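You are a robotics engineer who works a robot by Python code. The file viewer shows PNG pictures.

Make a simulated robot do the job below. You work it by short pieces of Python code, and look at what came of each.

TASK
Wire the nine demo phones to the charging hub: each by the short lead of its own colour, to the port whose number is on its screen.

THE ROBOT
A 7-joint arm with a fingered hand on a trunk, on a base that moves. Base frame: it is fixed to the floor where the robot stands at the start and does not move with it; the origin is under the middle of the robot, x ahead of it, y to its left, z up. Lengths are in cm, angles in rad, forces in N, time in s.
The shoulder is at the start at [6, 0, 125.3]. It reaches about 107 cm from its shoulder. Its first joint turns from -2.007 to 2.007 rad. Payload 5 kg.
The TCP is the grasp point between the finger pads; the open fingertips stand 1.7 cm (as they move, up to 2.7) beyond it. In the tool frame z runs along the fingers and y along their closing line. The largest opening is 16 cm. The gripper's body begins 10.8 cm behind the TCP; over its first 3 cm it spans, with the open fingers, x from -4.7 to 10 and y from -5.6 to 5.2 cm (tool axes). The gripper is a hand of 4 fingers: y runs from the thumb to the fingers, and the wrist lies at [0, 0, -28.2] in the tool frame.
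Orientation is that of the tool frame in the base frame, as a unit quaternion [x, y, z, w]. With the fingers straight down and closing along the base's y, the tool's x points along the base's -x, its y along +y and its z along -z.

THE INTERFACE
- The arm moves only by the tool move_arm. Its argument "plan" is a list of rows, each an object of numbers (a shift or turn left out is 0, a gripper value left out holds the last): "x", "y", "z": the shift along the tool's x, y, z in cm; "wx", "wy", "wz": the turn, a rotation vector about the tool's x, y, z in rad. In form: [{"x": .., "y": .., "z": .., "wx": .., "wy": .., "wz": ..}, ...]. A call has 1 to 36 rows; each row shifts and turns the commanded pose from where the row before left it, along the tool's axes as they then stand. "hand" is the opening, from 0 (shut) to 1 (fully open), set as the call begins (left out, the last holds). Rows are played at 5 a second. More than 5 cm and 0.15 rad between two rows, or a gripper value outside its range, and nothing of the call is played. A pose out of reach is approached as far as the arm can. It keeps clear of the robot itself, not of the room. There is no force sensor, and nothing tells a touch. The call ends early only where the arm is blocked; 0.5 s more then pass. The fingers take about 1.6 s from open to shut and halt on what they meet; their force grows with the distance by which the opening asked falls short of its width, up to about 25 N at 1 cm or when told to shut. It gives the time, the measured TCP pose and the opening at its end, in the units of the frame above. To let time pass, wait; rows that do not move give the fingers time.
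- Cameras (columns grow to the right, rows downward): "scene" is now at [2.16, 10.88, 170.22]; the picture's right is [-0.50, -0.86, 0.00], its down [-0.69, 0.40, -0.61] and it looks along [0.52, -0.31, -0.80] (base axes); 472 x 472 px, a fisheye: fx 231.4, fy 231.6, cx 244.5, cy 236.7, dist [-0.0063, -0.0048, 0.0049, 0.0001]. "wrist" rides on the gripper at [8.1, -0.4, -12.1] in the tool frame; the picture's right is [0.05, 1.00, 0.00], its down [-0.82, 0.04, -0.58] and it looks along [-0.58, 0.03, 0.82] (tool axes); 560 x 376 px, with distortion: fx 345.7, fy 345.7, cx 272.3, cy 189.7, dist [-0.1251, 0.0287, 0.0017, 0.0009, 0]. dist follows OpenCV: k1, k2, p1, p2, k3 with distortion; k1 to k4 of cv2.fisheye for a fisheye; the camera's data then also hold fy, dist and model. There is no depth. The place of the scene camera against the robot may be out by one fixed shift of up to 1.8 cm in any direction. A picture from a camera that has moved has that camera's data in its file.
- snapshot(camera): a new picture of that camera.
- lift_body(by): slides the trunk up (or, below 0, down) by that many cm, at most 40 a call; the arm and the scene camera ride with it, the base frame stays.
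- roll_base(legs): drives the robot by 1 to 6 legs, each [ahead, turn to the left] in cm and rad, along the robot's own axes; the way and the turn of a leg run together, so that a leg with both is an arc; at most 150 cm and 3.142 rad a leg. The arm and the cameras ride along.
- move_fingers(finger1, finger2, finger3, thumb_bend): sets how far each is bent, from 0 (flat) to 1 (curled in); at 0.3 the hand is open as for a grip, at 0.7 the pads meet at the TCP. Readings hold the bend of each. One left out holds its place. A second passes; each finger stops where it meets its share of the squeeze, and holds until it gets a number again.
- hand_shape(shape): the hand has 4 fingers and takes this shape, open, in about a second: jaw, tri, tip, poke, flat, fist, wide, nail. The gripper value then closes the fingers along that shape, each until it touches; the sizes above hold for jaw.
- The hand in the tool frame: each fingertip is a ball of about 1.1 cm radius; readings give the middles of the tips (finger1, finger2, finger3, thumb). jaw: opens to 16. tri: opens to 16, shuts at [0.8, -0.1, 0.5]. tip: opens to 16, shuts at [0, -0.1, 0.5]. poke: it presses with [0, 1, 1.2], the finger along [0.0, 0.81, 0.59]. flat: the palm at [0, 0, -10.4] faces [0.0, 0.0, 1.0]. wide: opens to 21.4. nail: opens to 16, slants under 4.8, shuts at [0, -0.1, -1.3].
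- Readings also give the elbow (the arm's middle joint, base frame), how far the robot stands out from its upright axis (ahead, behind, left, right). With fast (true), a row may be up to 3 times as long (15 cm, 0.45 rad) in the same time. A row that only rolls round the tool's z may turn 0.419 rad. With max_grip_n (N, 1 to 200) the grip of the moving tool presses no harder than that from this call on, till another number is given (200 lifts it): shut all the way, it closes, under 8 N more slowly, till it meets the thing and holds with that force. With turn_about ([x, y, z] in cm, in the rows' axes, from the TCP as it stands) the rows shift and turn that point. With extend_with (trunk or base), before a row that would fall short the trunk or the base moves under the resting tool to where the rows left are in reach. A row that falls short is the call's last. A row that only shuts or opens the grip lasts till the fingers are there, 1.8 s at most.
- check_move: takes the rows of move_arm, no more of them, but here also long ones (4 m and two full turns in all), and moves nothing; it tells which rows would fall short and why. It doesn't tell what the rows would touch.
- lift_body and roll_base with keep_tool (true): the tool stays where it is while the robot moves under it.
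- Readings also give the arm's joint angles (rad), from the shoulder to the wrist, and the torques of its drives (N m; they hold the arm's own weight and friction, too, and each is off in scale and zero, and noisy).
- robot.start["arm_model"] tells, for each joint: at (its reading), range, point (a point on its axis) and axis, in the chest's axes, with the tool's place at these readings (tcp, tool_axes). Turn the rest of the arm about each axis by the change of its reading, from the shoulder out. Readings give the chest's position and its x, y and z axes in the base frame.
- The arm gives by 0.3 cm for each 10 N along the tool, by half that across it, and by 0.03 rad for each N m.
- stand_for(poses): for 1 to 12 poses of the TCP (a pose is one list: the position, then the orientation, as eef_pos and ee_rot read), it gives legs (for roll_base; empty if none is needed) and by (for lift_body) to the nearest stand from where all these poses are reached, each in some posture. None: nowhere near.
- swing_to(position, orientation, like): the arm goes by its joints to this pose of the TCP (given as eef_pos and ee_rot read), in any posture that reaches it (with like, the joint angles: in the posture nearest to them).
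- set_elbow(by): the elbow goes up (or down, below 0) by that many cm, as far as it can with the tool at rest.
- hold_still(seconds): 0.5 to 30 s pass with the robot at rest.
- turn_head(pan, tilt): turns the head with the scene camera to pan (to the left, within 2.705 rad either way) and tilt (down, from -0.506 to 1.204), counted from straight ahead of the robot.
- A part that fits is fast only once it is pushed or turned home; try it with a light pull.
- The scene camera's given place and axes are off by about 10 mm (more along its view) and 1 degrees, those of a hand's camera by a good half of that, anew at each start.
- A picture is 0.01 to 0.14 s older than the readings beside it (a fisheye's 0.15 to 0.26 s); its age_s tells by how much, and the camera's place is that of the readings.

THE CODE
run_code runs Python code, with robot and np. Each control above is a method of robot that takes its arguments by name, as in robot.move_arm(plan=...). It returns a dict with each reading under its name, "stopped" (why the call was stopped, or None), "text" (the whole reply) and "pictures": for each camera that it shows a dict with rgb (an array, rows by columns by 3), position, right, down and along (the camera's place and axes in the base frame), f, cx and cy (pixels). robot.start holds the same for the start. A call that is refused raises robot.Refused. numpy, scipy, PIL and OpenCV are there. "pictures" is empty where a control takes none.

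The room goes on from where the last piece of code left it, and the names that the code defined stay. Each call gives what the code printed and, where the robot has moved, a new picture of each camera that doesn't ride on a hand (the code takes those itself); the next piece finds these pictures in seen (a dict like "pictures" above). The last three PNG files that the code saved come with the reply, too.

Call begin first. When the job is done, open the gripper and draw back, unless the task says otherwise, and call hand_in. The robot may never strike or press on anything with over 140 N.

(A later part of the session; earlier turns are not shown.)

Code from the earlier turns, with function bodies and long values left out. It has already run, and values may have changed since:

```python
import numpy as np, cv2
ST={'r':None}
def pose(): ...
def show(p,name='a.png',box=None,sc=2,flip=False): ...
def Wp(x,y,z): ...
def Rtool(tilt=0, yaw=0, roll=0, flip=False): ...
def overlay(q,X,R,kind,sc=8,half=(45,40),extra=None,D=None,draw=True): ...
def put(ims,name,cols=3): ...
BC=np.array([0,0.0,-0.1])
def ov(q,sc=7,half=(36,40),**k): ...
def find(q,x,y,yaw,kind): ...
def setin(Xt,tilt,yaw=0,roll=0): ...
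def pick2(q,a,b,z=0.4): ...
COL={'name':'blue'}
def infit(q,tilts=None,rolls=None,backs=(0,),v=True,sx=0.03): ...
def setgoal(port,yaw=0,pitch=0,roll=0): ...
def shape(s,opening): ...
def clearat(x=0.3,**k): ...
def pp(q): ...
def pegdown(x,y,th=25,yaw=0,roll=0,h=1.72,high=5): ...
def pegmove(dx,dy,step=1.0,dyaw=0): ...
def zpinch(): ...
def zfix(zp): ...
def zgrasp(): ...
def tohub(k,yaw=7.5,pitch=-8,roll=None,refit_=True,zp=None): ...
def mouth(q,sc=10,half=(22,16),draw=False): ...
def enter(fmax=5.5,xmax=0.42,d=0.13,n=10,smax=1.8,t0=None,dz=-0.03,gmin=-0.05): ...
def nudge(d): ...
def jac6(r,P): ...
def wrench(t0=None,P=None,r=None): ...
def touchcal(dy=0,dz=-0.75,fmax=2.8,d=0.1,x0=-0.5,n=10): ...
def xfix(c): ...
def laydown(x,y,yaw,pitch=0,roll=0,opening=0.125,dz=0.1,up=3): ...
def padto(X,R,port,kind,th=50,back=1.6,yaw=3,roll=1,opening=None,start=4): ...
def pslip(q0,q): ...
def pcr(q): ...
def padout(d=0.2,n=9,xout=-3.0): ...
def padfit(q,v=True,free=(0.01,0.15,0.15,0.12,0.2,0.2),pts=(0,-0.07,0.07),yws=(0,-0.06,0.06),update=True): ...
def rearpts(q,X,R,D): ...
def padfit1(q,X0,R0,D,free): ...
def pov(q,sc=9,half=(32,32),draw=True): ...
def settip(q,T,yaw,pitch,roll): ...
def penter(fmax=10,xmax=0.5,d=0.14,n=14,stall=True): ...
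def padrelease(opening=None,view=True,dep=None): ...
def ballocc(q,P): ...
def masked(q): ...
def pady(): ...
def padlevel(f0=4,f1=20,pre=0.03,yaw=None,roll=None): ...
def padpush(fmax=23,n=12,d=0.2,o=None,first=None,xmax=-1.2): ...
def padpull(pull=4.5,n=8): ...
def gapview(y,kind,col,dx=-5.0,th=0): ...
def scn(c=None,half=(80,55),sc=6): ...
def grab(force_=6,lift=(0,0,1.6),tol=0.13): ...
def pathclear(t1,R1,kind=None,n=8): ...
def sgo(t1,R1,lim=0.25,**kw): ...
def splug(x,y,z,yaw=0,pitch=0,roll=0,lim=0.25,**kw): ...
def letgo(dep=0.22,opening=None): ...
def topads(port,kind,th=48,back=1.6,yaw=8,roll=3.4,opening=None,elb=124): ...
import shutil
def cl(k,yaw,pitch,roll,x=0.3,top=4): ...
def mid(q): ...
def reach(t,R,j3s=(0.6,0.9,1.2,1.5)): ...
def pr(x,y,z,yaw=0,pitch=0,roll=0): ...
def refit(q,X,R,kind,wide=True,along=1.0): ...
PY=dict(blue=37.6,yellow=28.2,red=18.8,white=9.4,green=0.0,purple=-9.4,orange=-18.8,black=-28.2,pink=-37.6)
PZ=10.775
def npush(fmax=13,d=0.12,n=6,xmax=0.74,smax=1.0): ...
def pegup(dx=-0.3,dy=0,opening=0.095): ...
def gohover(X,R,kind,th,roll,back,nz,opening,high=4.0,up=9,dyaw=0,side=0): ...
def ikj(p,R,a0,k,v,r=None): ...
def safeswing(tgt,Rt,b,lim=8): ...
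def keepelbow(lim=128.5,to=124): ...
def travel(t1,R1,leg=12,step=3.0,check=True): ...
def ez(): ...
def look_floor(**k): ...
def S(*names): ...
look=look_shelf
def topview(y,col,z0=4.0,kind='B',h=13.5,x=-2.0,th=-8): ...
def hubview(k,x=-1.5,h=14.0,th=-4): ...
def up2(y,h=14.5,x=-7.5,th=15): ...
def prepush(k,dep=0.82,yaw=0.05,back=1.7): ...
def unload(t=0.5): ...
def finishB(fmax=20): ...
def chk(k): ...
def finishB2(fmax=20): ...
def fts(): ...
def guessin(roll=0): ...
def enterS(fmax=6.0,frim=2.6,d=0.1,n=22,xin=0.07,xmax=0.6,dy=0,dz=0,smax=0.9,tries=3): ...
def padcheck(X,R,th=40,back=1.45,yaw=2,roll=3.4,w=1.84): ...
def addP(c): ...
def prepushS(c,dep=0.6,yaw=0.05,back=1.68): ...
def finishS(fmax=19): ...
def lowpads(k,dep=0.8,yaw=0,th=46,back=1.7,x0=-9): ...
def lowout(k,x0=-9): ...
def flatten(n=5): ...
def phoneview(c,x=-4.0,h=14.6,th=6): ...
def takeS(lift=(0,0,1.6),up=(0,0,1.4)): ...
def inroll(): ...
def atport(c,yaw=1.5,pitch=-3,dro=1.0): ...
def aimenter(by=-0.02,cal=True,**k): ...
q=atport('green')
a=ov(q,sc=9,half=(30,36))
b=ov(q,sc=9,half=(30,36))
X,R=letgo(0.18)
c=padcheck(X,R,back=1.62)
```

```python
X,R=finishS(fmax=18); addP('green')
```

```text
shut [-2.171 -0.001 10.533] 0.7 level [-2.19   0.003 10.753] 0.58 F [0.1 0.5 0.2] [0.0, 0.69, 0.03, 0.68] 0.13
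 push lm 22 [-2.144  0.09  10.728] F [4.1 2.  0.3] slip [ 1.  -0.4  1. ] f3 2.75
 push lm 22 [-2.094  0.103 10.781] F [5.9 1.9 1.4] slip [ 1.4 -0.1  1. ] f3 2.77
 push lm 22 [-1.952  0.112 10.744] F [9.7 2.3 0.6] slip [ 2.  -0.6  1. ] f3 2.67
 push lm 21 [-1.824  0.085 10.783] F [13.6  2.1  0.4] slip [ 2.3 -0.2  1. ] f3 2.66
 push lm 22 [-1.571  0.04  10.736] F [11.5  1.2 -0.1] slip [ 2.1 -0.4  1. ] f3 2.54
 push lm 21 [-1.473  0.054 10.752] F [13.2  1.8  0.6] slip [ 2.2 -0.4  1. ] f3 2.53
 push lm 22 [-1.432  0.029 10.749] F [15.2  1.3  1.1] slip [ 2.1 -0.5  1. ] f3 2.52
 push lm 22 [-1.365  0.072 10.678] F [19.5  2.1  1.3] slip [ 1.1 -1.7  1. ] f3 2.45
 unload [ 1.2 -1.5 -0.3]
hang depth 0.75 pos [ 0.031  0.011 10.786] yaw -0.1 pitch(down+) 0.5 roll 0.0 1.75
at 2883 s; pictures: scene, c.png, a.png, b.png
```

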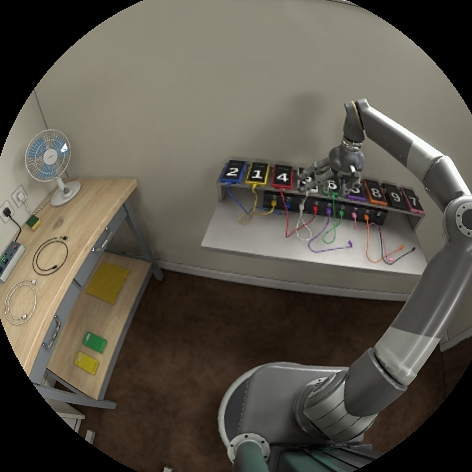

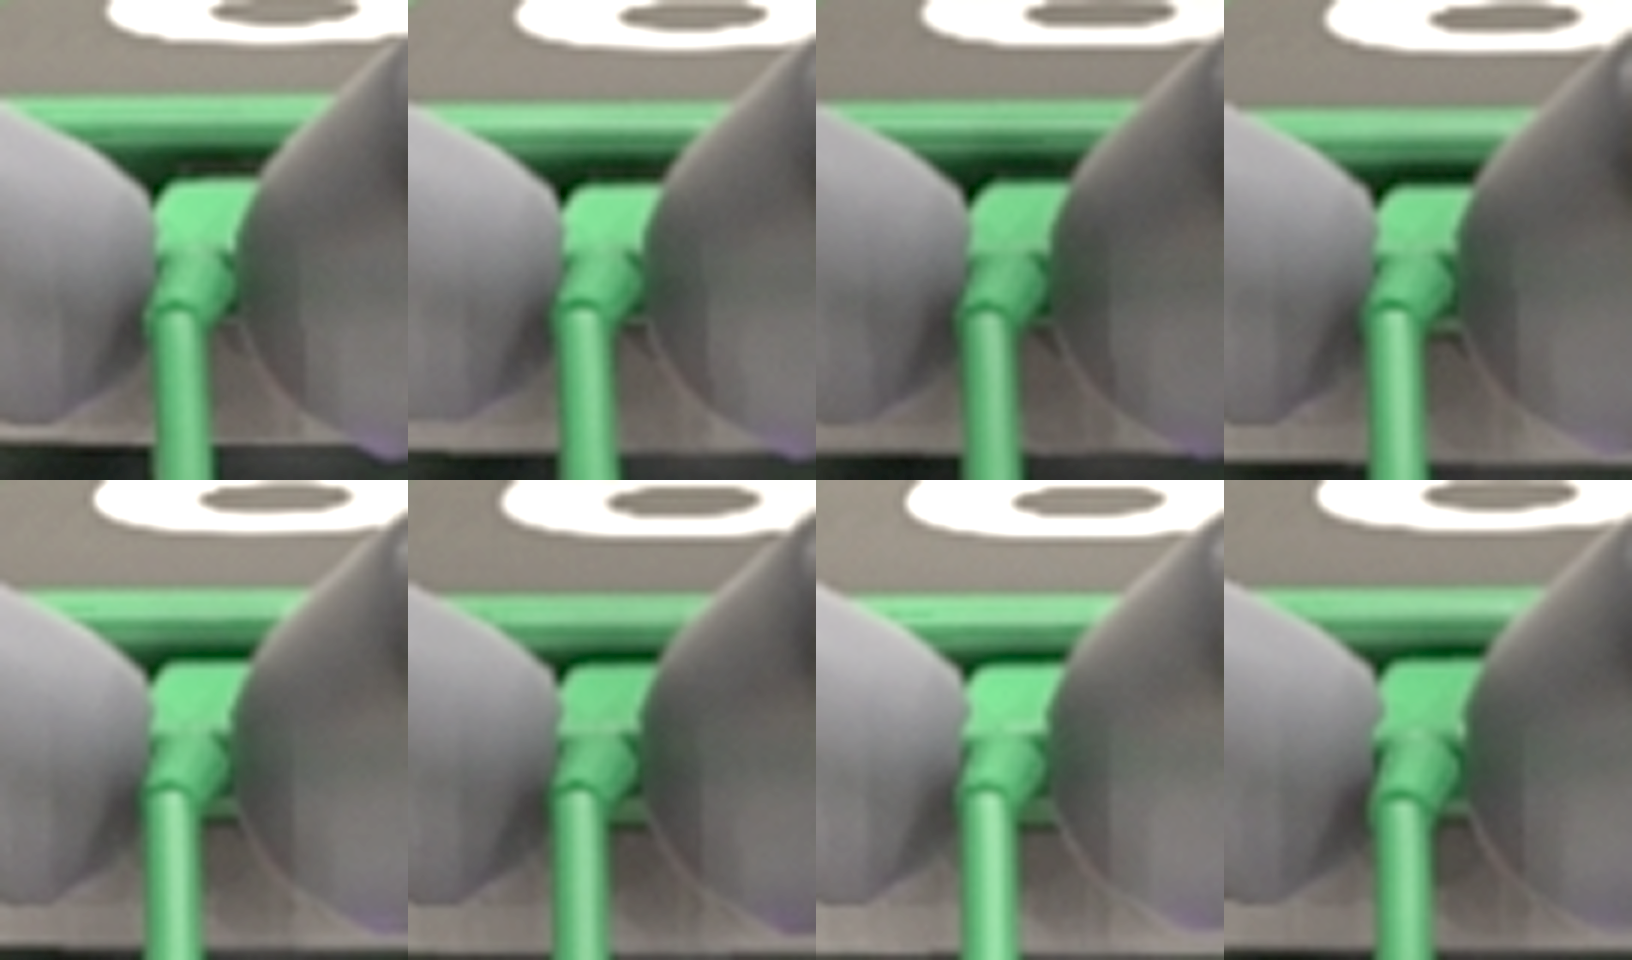

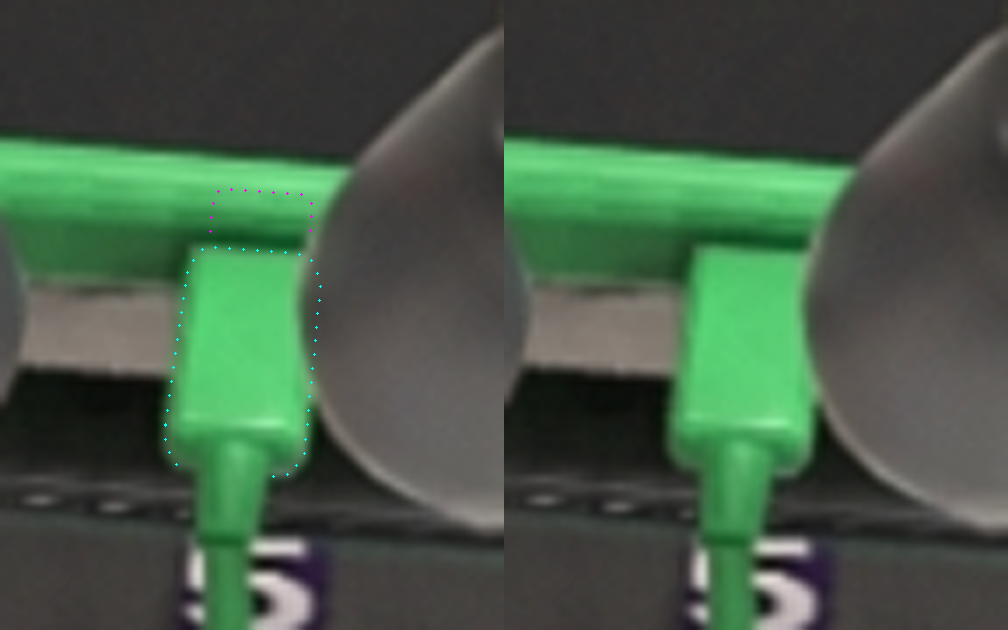

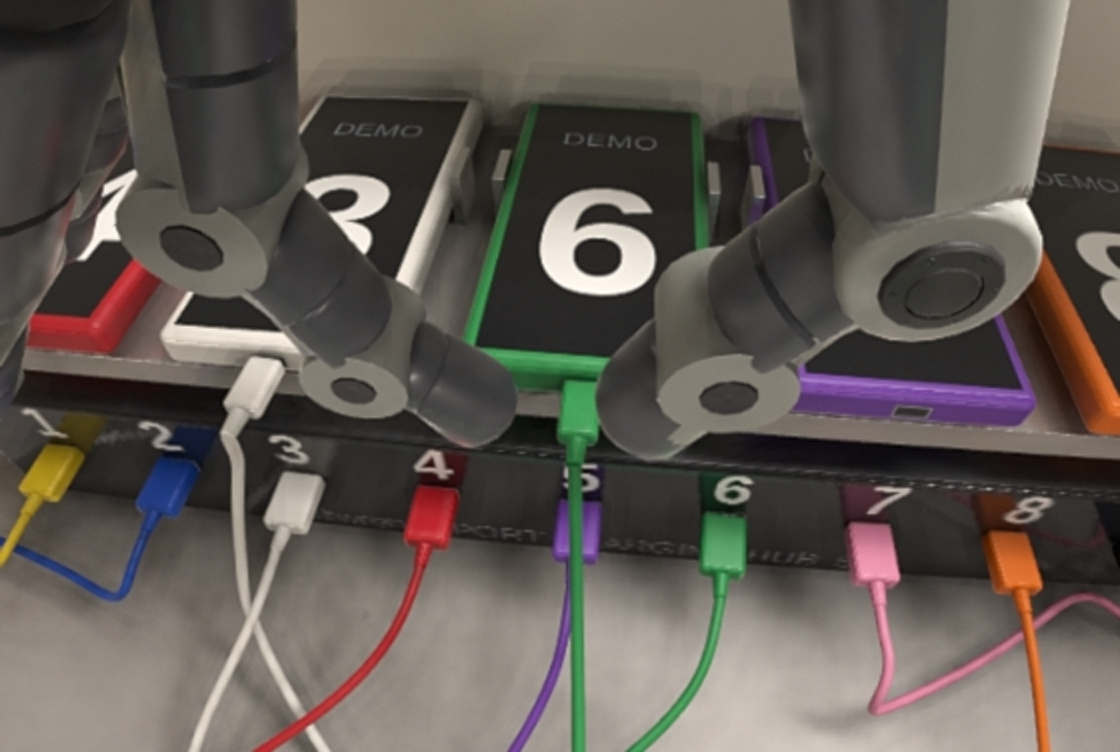

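```python
prepushS('white',0.66,-0.07,back=1.66)
```

```text
hang depth 0.67 pos [-0.047  9.416 10.783] yaw -5.1 pitch(down+) -1.6 roll 0.4 8.33
[(0.24, 'thtip', 'Pwhite'), (0.49, 'thtip', 'phones'), (0.56, 'f2tip', 'Pwhite'), (0.56, 'thtip', 'Pwhiter')]
pads at [-1.665  9.466 10.813] err [-0.03  0.07 -0.08] lm 10 F [-0.8  0.2  0.5] [0.99, 0.768, 1.524, 1.951, -1.693, 0.958, -0.672]
at 2890 s; pictures: scene, a.png, b.png
```

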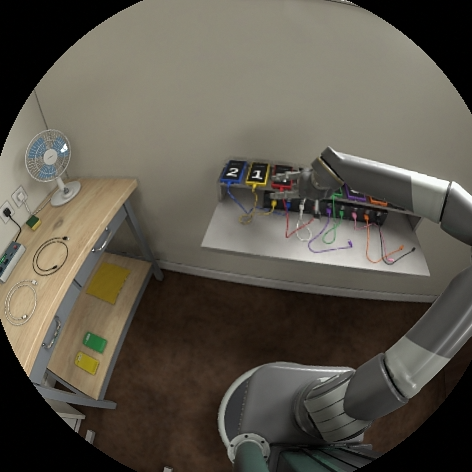

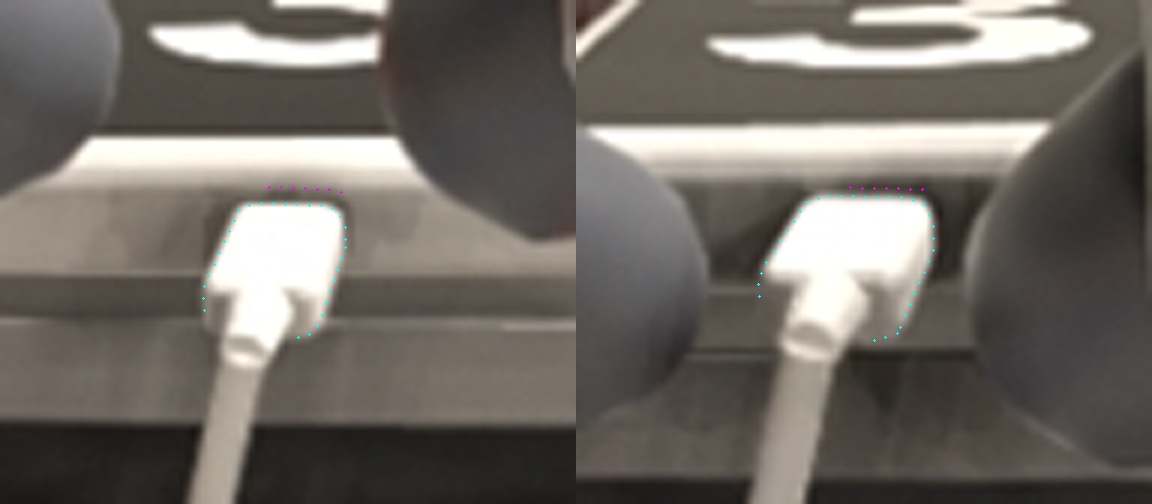

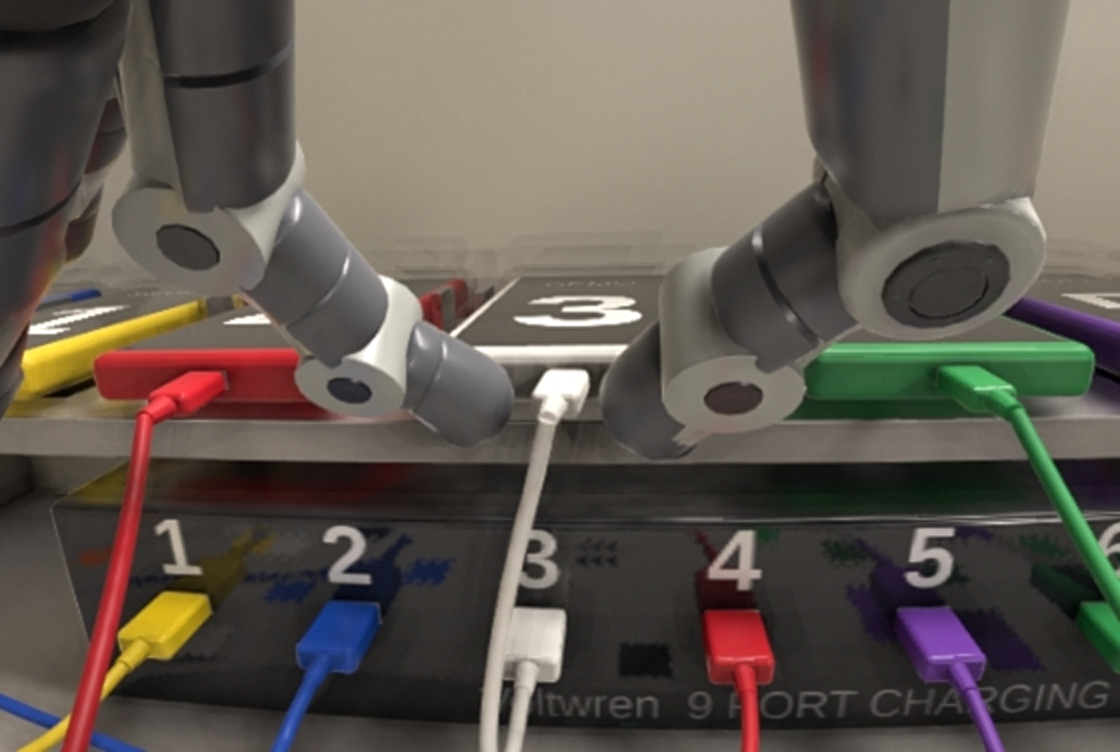

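```python
X,R=finishS(fmax=17); shutil.copy('a.png','c.png')
COL['name']='purple'; Rt=Rtool(np.radians(3),0,0); travel(Wp(-9,2,17)-Rt@BC,Rt); shape('nail',0.09); travel(Wp(-13,-9,12)-Rt@BC,Rt); q=look(); show(q,'b.png',flip=True)
```

```text
shut [-1.691  9.487 10.812] 0.7 level [-1.582  9.531 10.823] 0.68 F [1.6 0.7 0.7] [0.02, 0.7, 0.03, 0.68] 0.11
 push lm 12 [-1.555  9.57  10.748] F [3.6 1.4 0.9] slip [ 0.2 -0.1  1. ] f3 2.44
 push lm 12 [-1.533  9.542 10.773] F [ 8.7  1.  -0.8] slip [ 0.3 -0.3  1. ] f3 2.45
 push lm 12 [-1.473  9.525 10.741] F [10.2  0.7 -0. ] slip [ 0.5 -0.6  1. ] f3 2.39
 push lm 11 [-1.42   9.52  10.723] F [14.2  1.3  0. ] slip [ 0.9 -0.6  1. ] f3 2.36
 push lm 11 [-1.395  9.509 10.718] F [19.5  2.  -0.7] slip [ 1.  -0.6  1. ] f3 2.52
 unload [ 0.8  0.  -1.4]
hang depth 0.74 pos [ 0.022  9.398 10.779] yaw -1.7 pitch(down+) -5.9 roll -0.5 8.39
at 2911 s; pictures: scene, a.png, c.png, b.png
```

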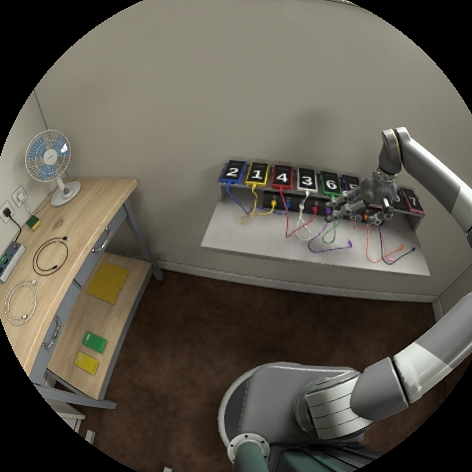

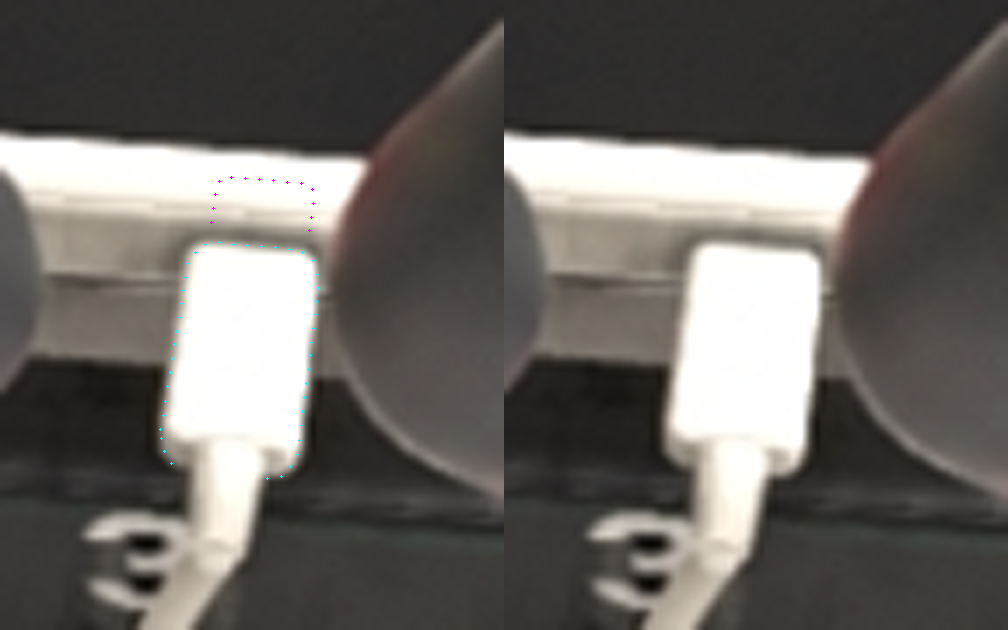

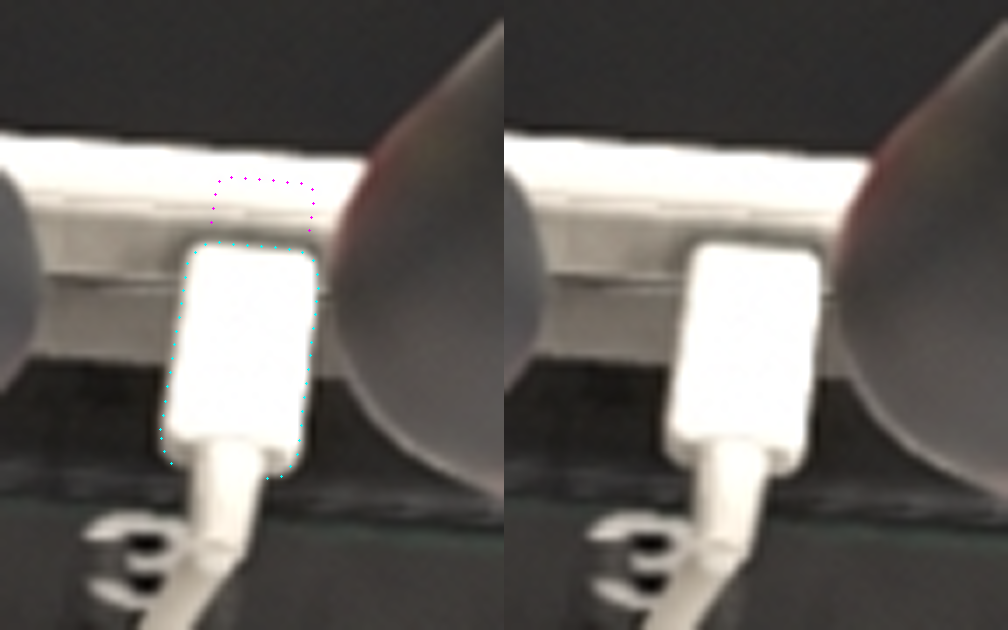

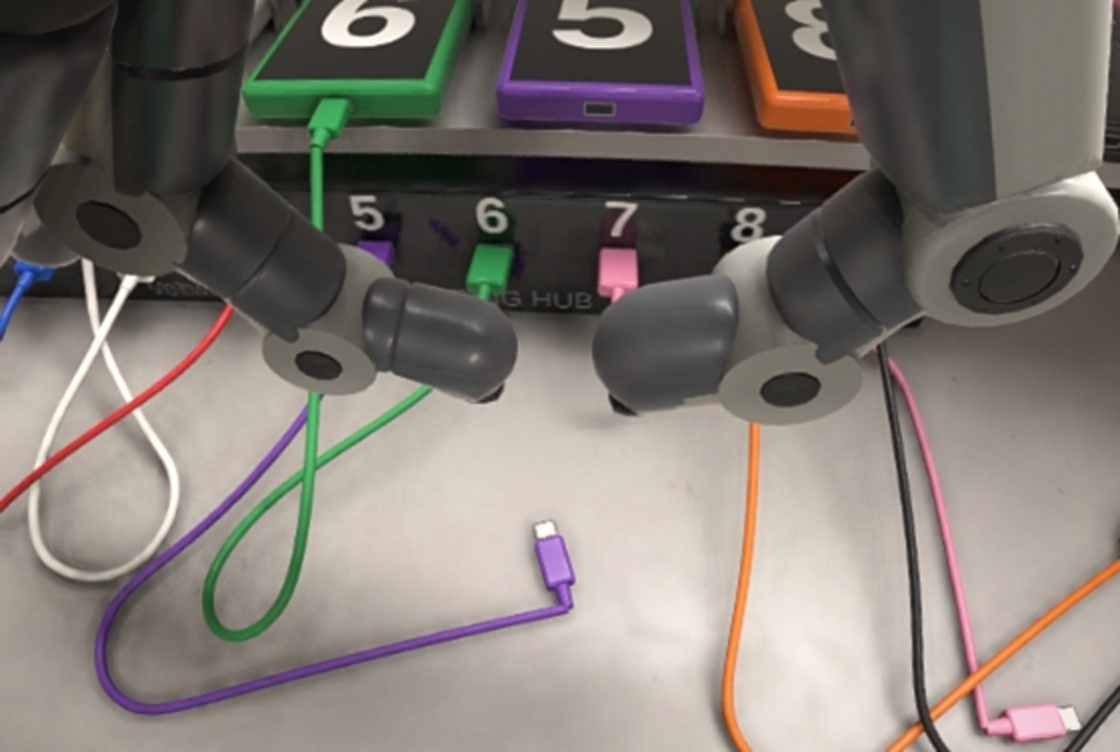

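```python
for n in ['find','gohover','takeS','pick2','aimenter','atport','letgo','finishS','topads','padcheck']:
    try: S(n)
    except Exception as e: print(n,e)
q=look()
show(q,'a.png') if False else None
print(COL, pose())
```

```text
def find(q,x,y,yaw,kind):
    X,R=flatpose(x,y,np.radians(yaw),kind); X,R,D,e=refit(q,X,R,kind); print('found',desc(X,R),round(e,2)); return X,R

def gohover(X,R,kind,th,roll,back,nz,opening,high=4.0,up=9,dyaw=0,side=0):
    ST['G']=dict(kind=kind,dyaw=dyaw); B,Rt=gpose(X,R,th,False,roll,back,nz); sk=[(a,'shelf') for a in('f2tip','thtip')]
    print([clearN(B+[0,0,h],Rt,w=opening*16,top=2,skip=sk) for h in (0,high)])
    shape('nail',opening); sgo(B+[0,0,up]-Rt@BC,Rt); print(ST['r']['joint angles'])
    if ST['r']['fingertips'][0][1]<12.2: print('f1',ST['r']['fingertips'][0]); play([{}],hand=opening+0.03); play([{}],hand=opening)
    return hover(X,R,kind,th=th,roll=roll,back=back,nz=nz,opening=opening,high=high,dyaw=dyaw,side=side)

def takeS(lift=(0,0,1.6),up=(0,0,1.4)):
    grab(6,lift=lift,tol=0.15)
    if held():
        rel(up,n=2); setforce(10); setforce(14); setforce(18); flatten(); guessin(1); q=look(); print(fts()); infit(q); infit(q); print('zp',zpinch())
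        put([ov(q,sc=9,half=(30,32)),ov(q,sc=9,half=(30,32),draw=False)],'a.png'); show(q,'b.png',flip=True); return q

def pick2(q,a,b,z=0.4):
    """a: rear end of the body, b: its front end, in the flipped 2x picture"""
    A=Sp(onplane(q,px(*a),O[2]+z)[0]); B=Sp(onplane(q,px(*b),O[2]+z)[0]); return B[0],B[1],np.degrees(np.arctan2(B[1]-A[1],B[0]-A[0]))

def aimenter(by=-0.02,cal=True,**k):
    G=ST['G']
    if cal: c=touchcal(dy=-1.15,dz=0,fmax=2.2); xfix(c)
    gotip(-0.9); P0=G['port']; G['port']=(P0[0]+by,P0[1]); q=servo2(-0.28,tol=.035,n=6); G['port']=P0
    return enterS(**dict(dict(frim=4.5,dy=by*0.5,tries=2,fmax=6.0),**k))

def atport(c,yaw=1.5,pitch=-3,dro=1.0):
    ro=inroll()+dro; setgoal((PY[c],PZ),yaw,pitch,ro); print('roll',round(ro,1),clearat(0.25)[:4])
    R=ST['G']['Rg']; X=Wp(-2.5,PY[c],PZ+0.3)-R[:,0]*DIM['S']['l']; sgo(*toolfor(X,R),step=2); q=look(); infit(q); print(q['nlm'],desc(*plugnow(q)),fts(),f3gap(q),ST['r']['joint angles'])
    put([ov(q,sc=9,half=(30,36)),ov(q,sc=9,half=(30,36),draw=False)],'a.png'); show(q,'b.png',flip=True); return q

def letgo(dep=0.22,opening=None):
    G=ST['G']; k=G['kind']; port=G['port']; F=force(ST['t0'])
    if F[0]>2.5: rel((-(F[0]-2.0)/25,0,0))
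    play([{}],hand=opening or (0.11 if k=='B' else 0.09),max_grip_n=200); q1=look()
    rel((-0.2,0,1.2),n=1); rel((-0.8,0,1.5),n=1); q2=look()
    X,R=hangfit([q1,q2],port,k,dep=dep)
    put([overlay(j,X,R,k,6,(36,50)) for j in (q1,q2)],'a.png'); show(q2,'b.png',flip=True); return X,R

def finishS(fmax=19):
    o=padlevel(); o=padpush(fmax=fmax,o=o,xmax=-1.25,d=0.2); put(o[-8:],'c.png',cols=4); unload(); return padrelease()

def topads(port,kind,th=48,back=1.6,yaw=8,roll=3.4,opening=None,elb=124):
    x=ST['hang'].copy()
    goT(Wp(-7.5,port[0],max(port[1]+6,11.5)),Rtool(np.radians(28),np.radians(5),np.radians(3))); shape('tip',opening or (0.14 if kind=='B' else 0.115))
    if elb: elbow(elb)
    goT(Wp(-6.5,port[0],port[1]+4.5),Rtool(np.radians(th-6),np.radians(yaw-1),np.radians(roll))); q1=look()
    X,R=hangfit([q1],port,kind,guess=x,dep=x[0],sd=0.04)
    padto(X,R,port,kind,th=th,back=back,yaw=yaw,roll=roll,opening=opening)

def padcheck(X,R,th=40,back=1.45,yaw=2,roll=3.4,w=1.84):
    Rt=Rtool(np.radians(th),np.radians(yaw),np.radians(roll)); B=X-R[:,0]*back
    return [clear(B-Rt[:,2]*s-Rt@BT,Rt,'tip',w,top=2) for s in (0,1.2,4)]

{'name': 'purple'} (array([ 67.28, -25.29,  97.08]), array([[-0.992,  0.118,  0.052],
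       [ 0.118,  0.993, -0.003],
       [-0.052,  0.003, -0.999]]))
at 2911 s; pictures: none, as the robot has not moved
```

```python
COL['name']='purple'
x,y,yaw=pick2(q,(560,585),(548,538),z=0.55); print(x,y,yaw)
X,R=find(q,x,y,yaw,'S')
show(q,'b.png',flip=True)
put([overlay(q,X,R,'S',6,(36,50))],'a.png')
```

```text
-11.370583038331056 -8.128695744480869 17.099649605905586
found pos [-11.339  -8.173   0.309] yaw 16.0 pitch(down+) 8.9 roll -0.1 5.53
at 2911 s; pictures: b.png, a.png
```

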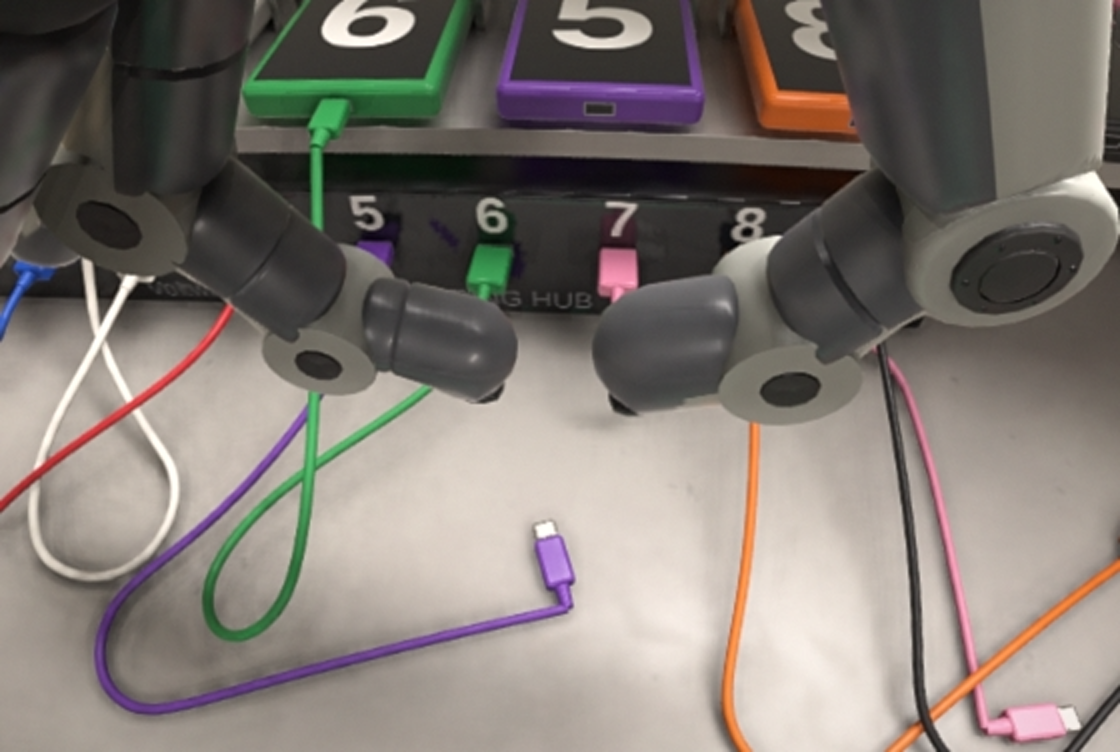

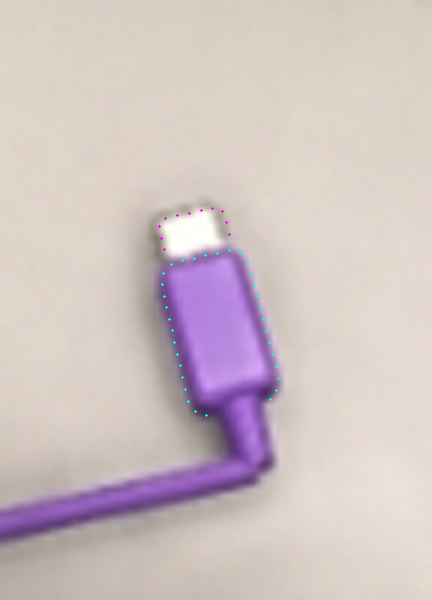

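```python
X,R=gohover(X,R,'S',8,1.2,1.35,0.22,0.09)
```

```text
[[(0.35, 'f1', 'shelf'), (0.83, 'th', 'shelf')], [(4.35, 'f1', 'shelf'), (4.83, 'th', 'shelf')]]
[1.232, 1.047, 1.703, 1.749, -1.6, 1.756, -1.817]
far  pos [-11.322  -8.106   0.3  ] yaw 18.9 pitch(down+) 3.1 roll 0.3 6.15
near pos [-11.339  -8.12    0.292] yaw 18.8 pitch(down+) 2.0 roll 0.2 6.38
hover lm 3 N [-12.695  -8.667   1.139] tq [-19.37, 12.15, -5.07, 0.29, -0.22, -0.19] f2 [1.76, -1.21] th [-2.04, -1.46] idle [12.46, -1.45] [12.52, -1.48] w 1.41
at 2914 s; pictures: scene, a.png, b.png
```

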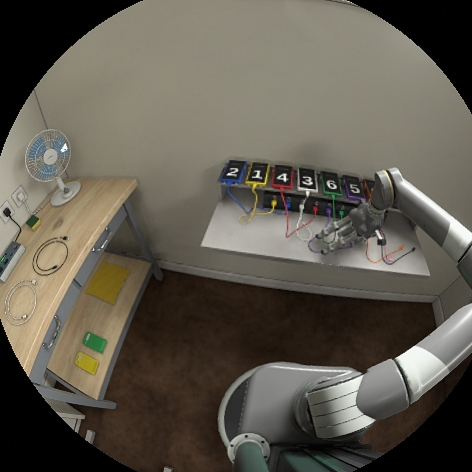

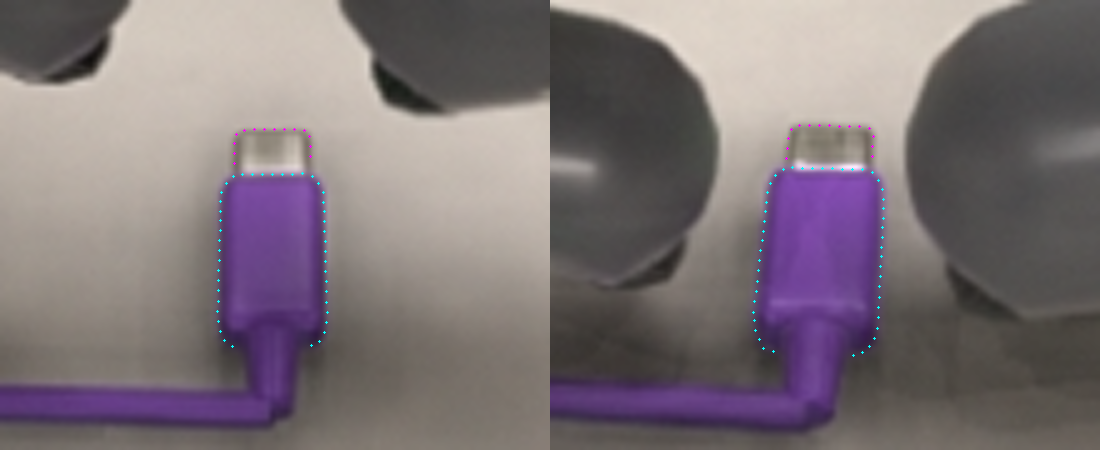

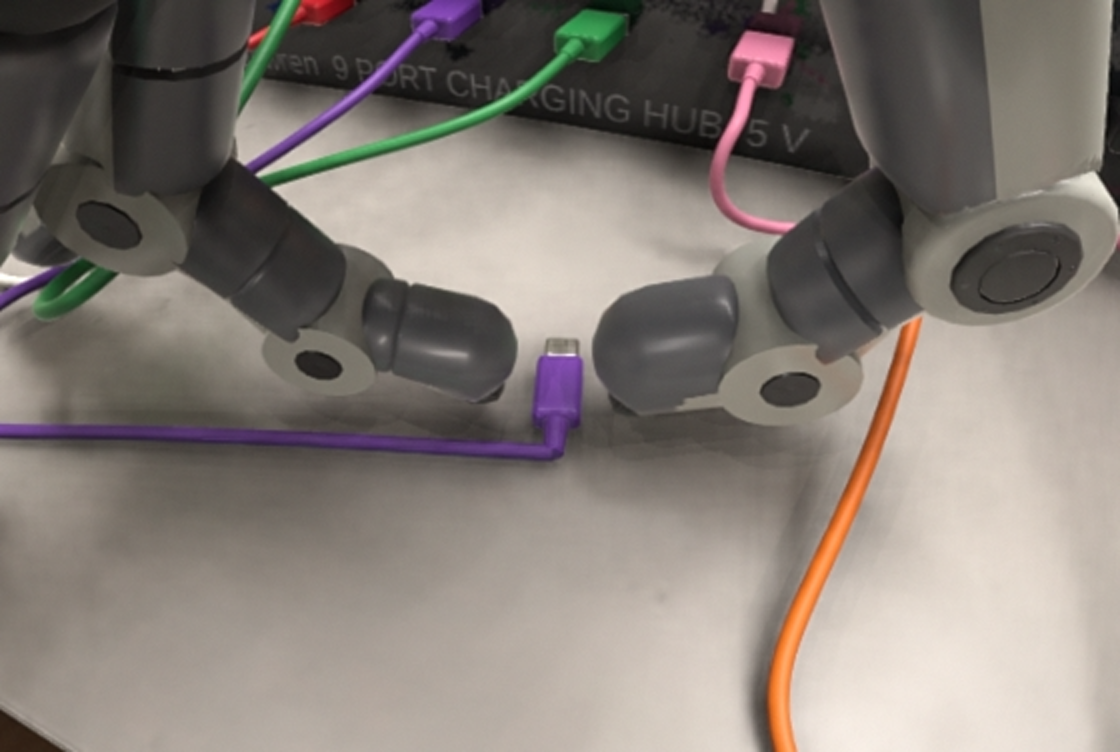

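```python
q=takeS()
```

```text
down lm 4 N [-12.636  -8.416   0.365] err(plug axes) [-0.04 -0.14 -0.14] F [ 0.1 -0.6 -0.1]
down lm 4 N [-12.62   -8.555   0.239] err(plug axes) [-0.   -0.   -0.02] F [-0.3 -0.6  0.3]
width 0.19 0.19 held True
f2 [1.29, -1.14] th [-1.32, -1.27] gap 0.31
  infit in tool [-1.334  0.012  0.123] tilt 10.4 yaw 0.6 roll 2.8 5.16 reg 0.92
  infit in tool [-1.341  0.013  0.13 ] tilt 10.3 yaw 0.6 roll 2.4 5.21 reg 0.92
zp -0.11453676925488596
at 2922 s; pictures: scene, c.png, a.png, b.png
```

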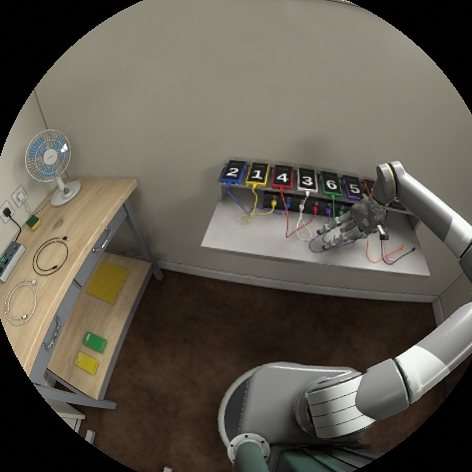

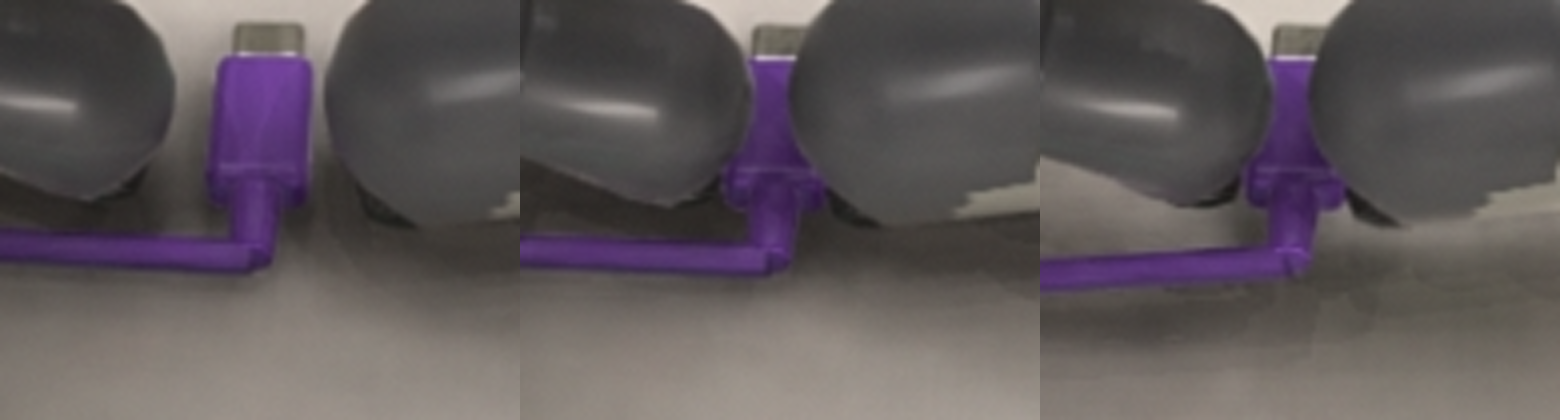

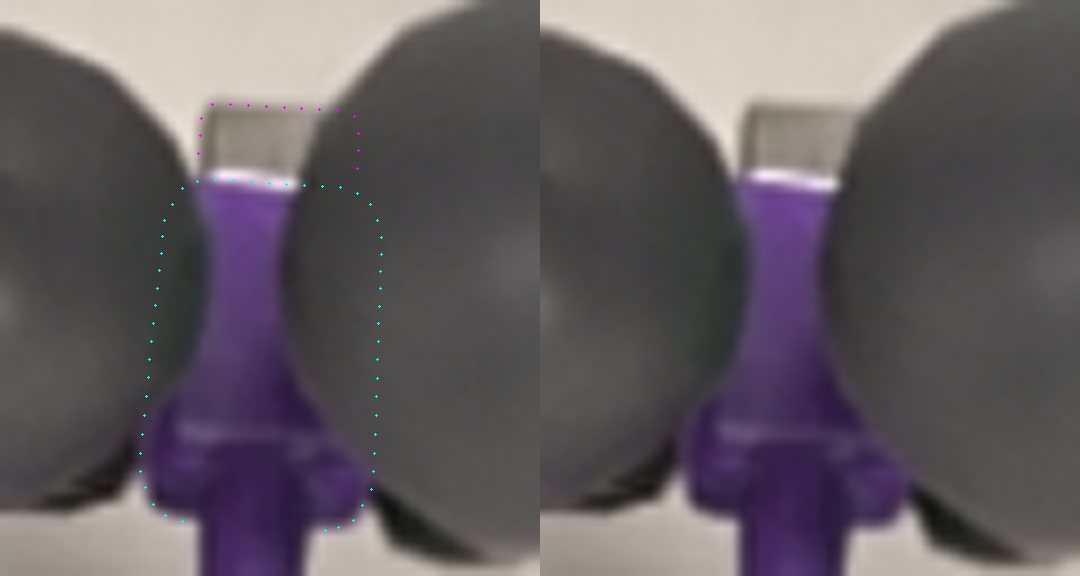

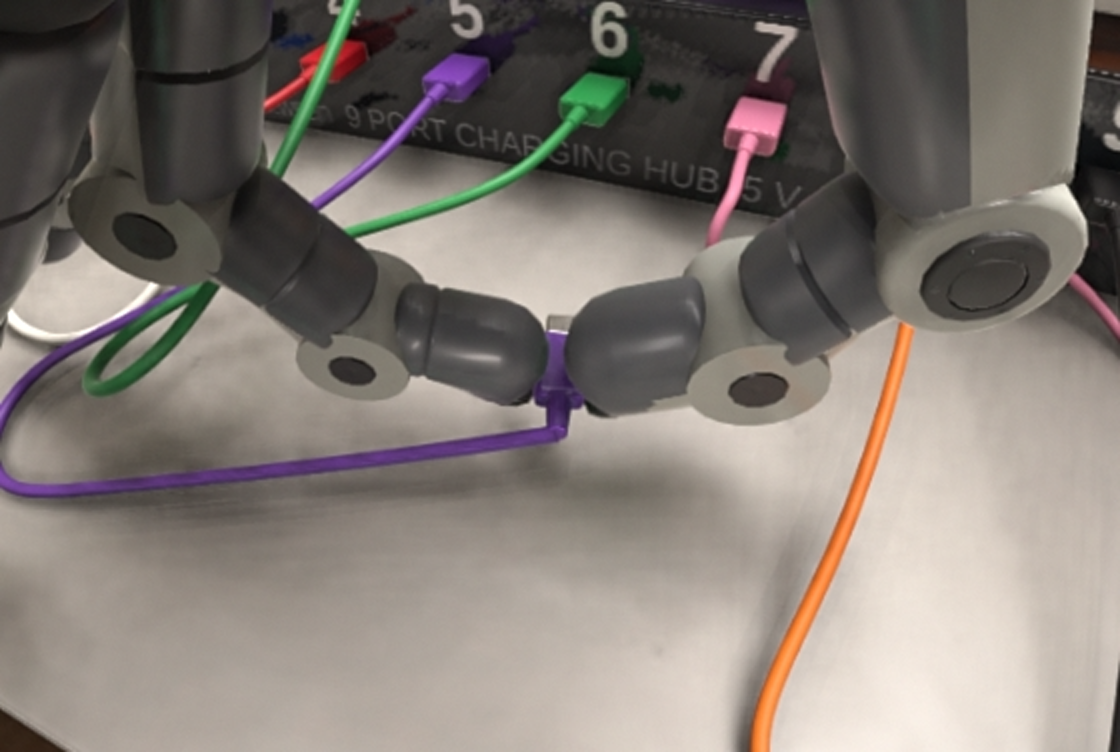

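```python
splug(-12.5,-8.0,7,14,-3,2); q1=look()
splug(-12.5,-8.0,13,8,-3,2); q2=look()
splug(-10,-8.5,16,2,-3,2); q3=look(); print(fts())
put([j['rgb'][::-1,::-1] for j in (q1,q2,q3)],'a.png',cols=3) if False else None
show(q2,'a.png',flip=True); show(q3,'b.png',flip=True)
```

```text
goto err [-0.07  0.06  0.49] 0.007
f2 [1.11, -1.11] th [-1.32, -1.27] gap 0.13
at 2925 s; pictures: scene, a.png, b.png
```

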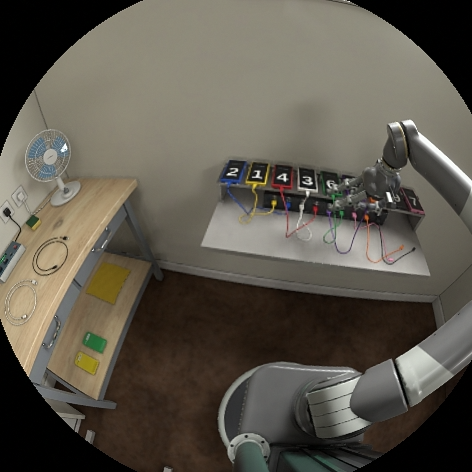

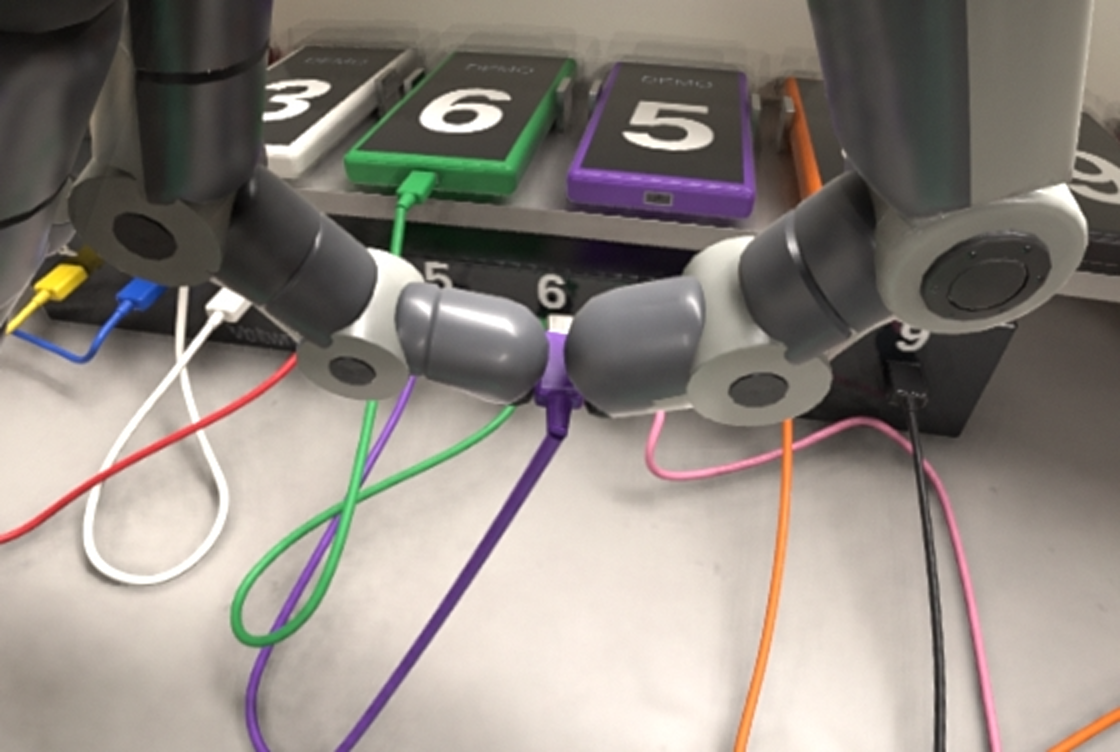

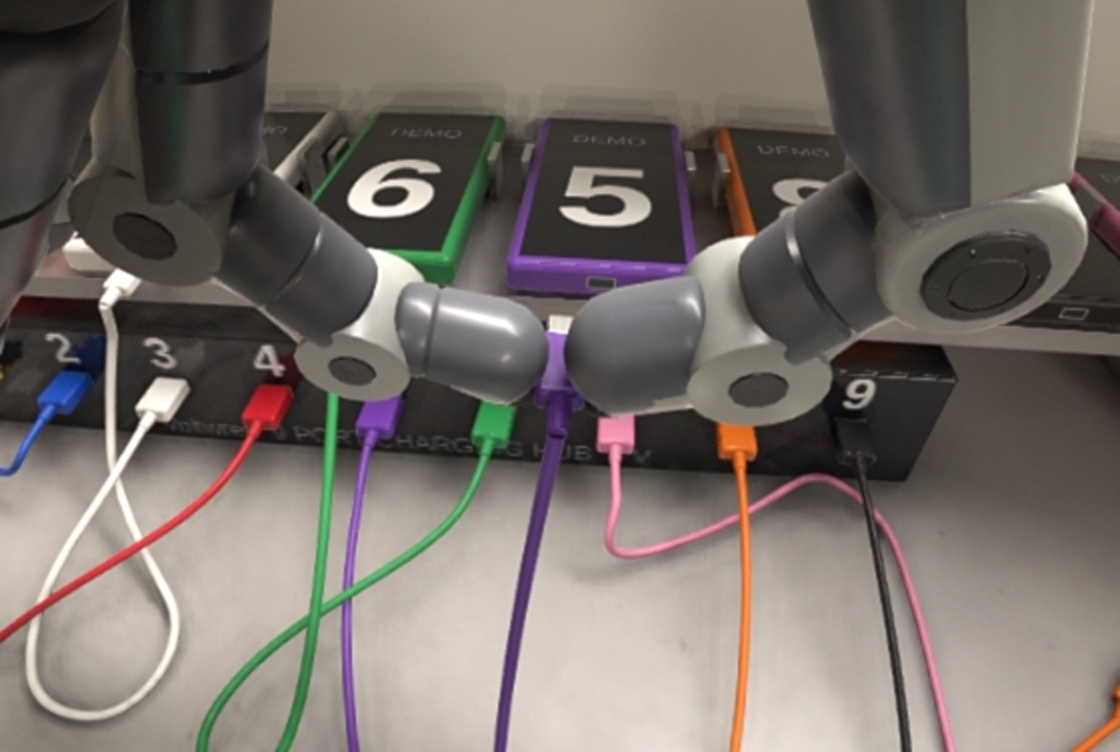

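```python
splug(-5.5,PY['purple'],13.5,1,-3,2); q=atport('purple')
```

```text
roll 3.4 [(0.33, 'f3', 'phones'), (0.93, 'thtip', 'phones'), (1.06, 'f2tip', 'phones'), (1.17, 'th', 'phones')]
  infit in tool [-1.343 -0.046  0.149] tilt 9.3 yaw -0.9 roll 1.4 3.91 reg 0.88
6 pos [-3.169 -9.273 10.958] yaw -0.1 pitch(down+) -4.3 roll 2.7 f2 [1.11, -1.11] th [-1.32, -1.27] gap 0.13 1.97 [1.087, 1.051, 1.639, 1.557, -1.667, 1.705, -1.58]
at 2926 s; pictures: scene, a.png, b.png
```

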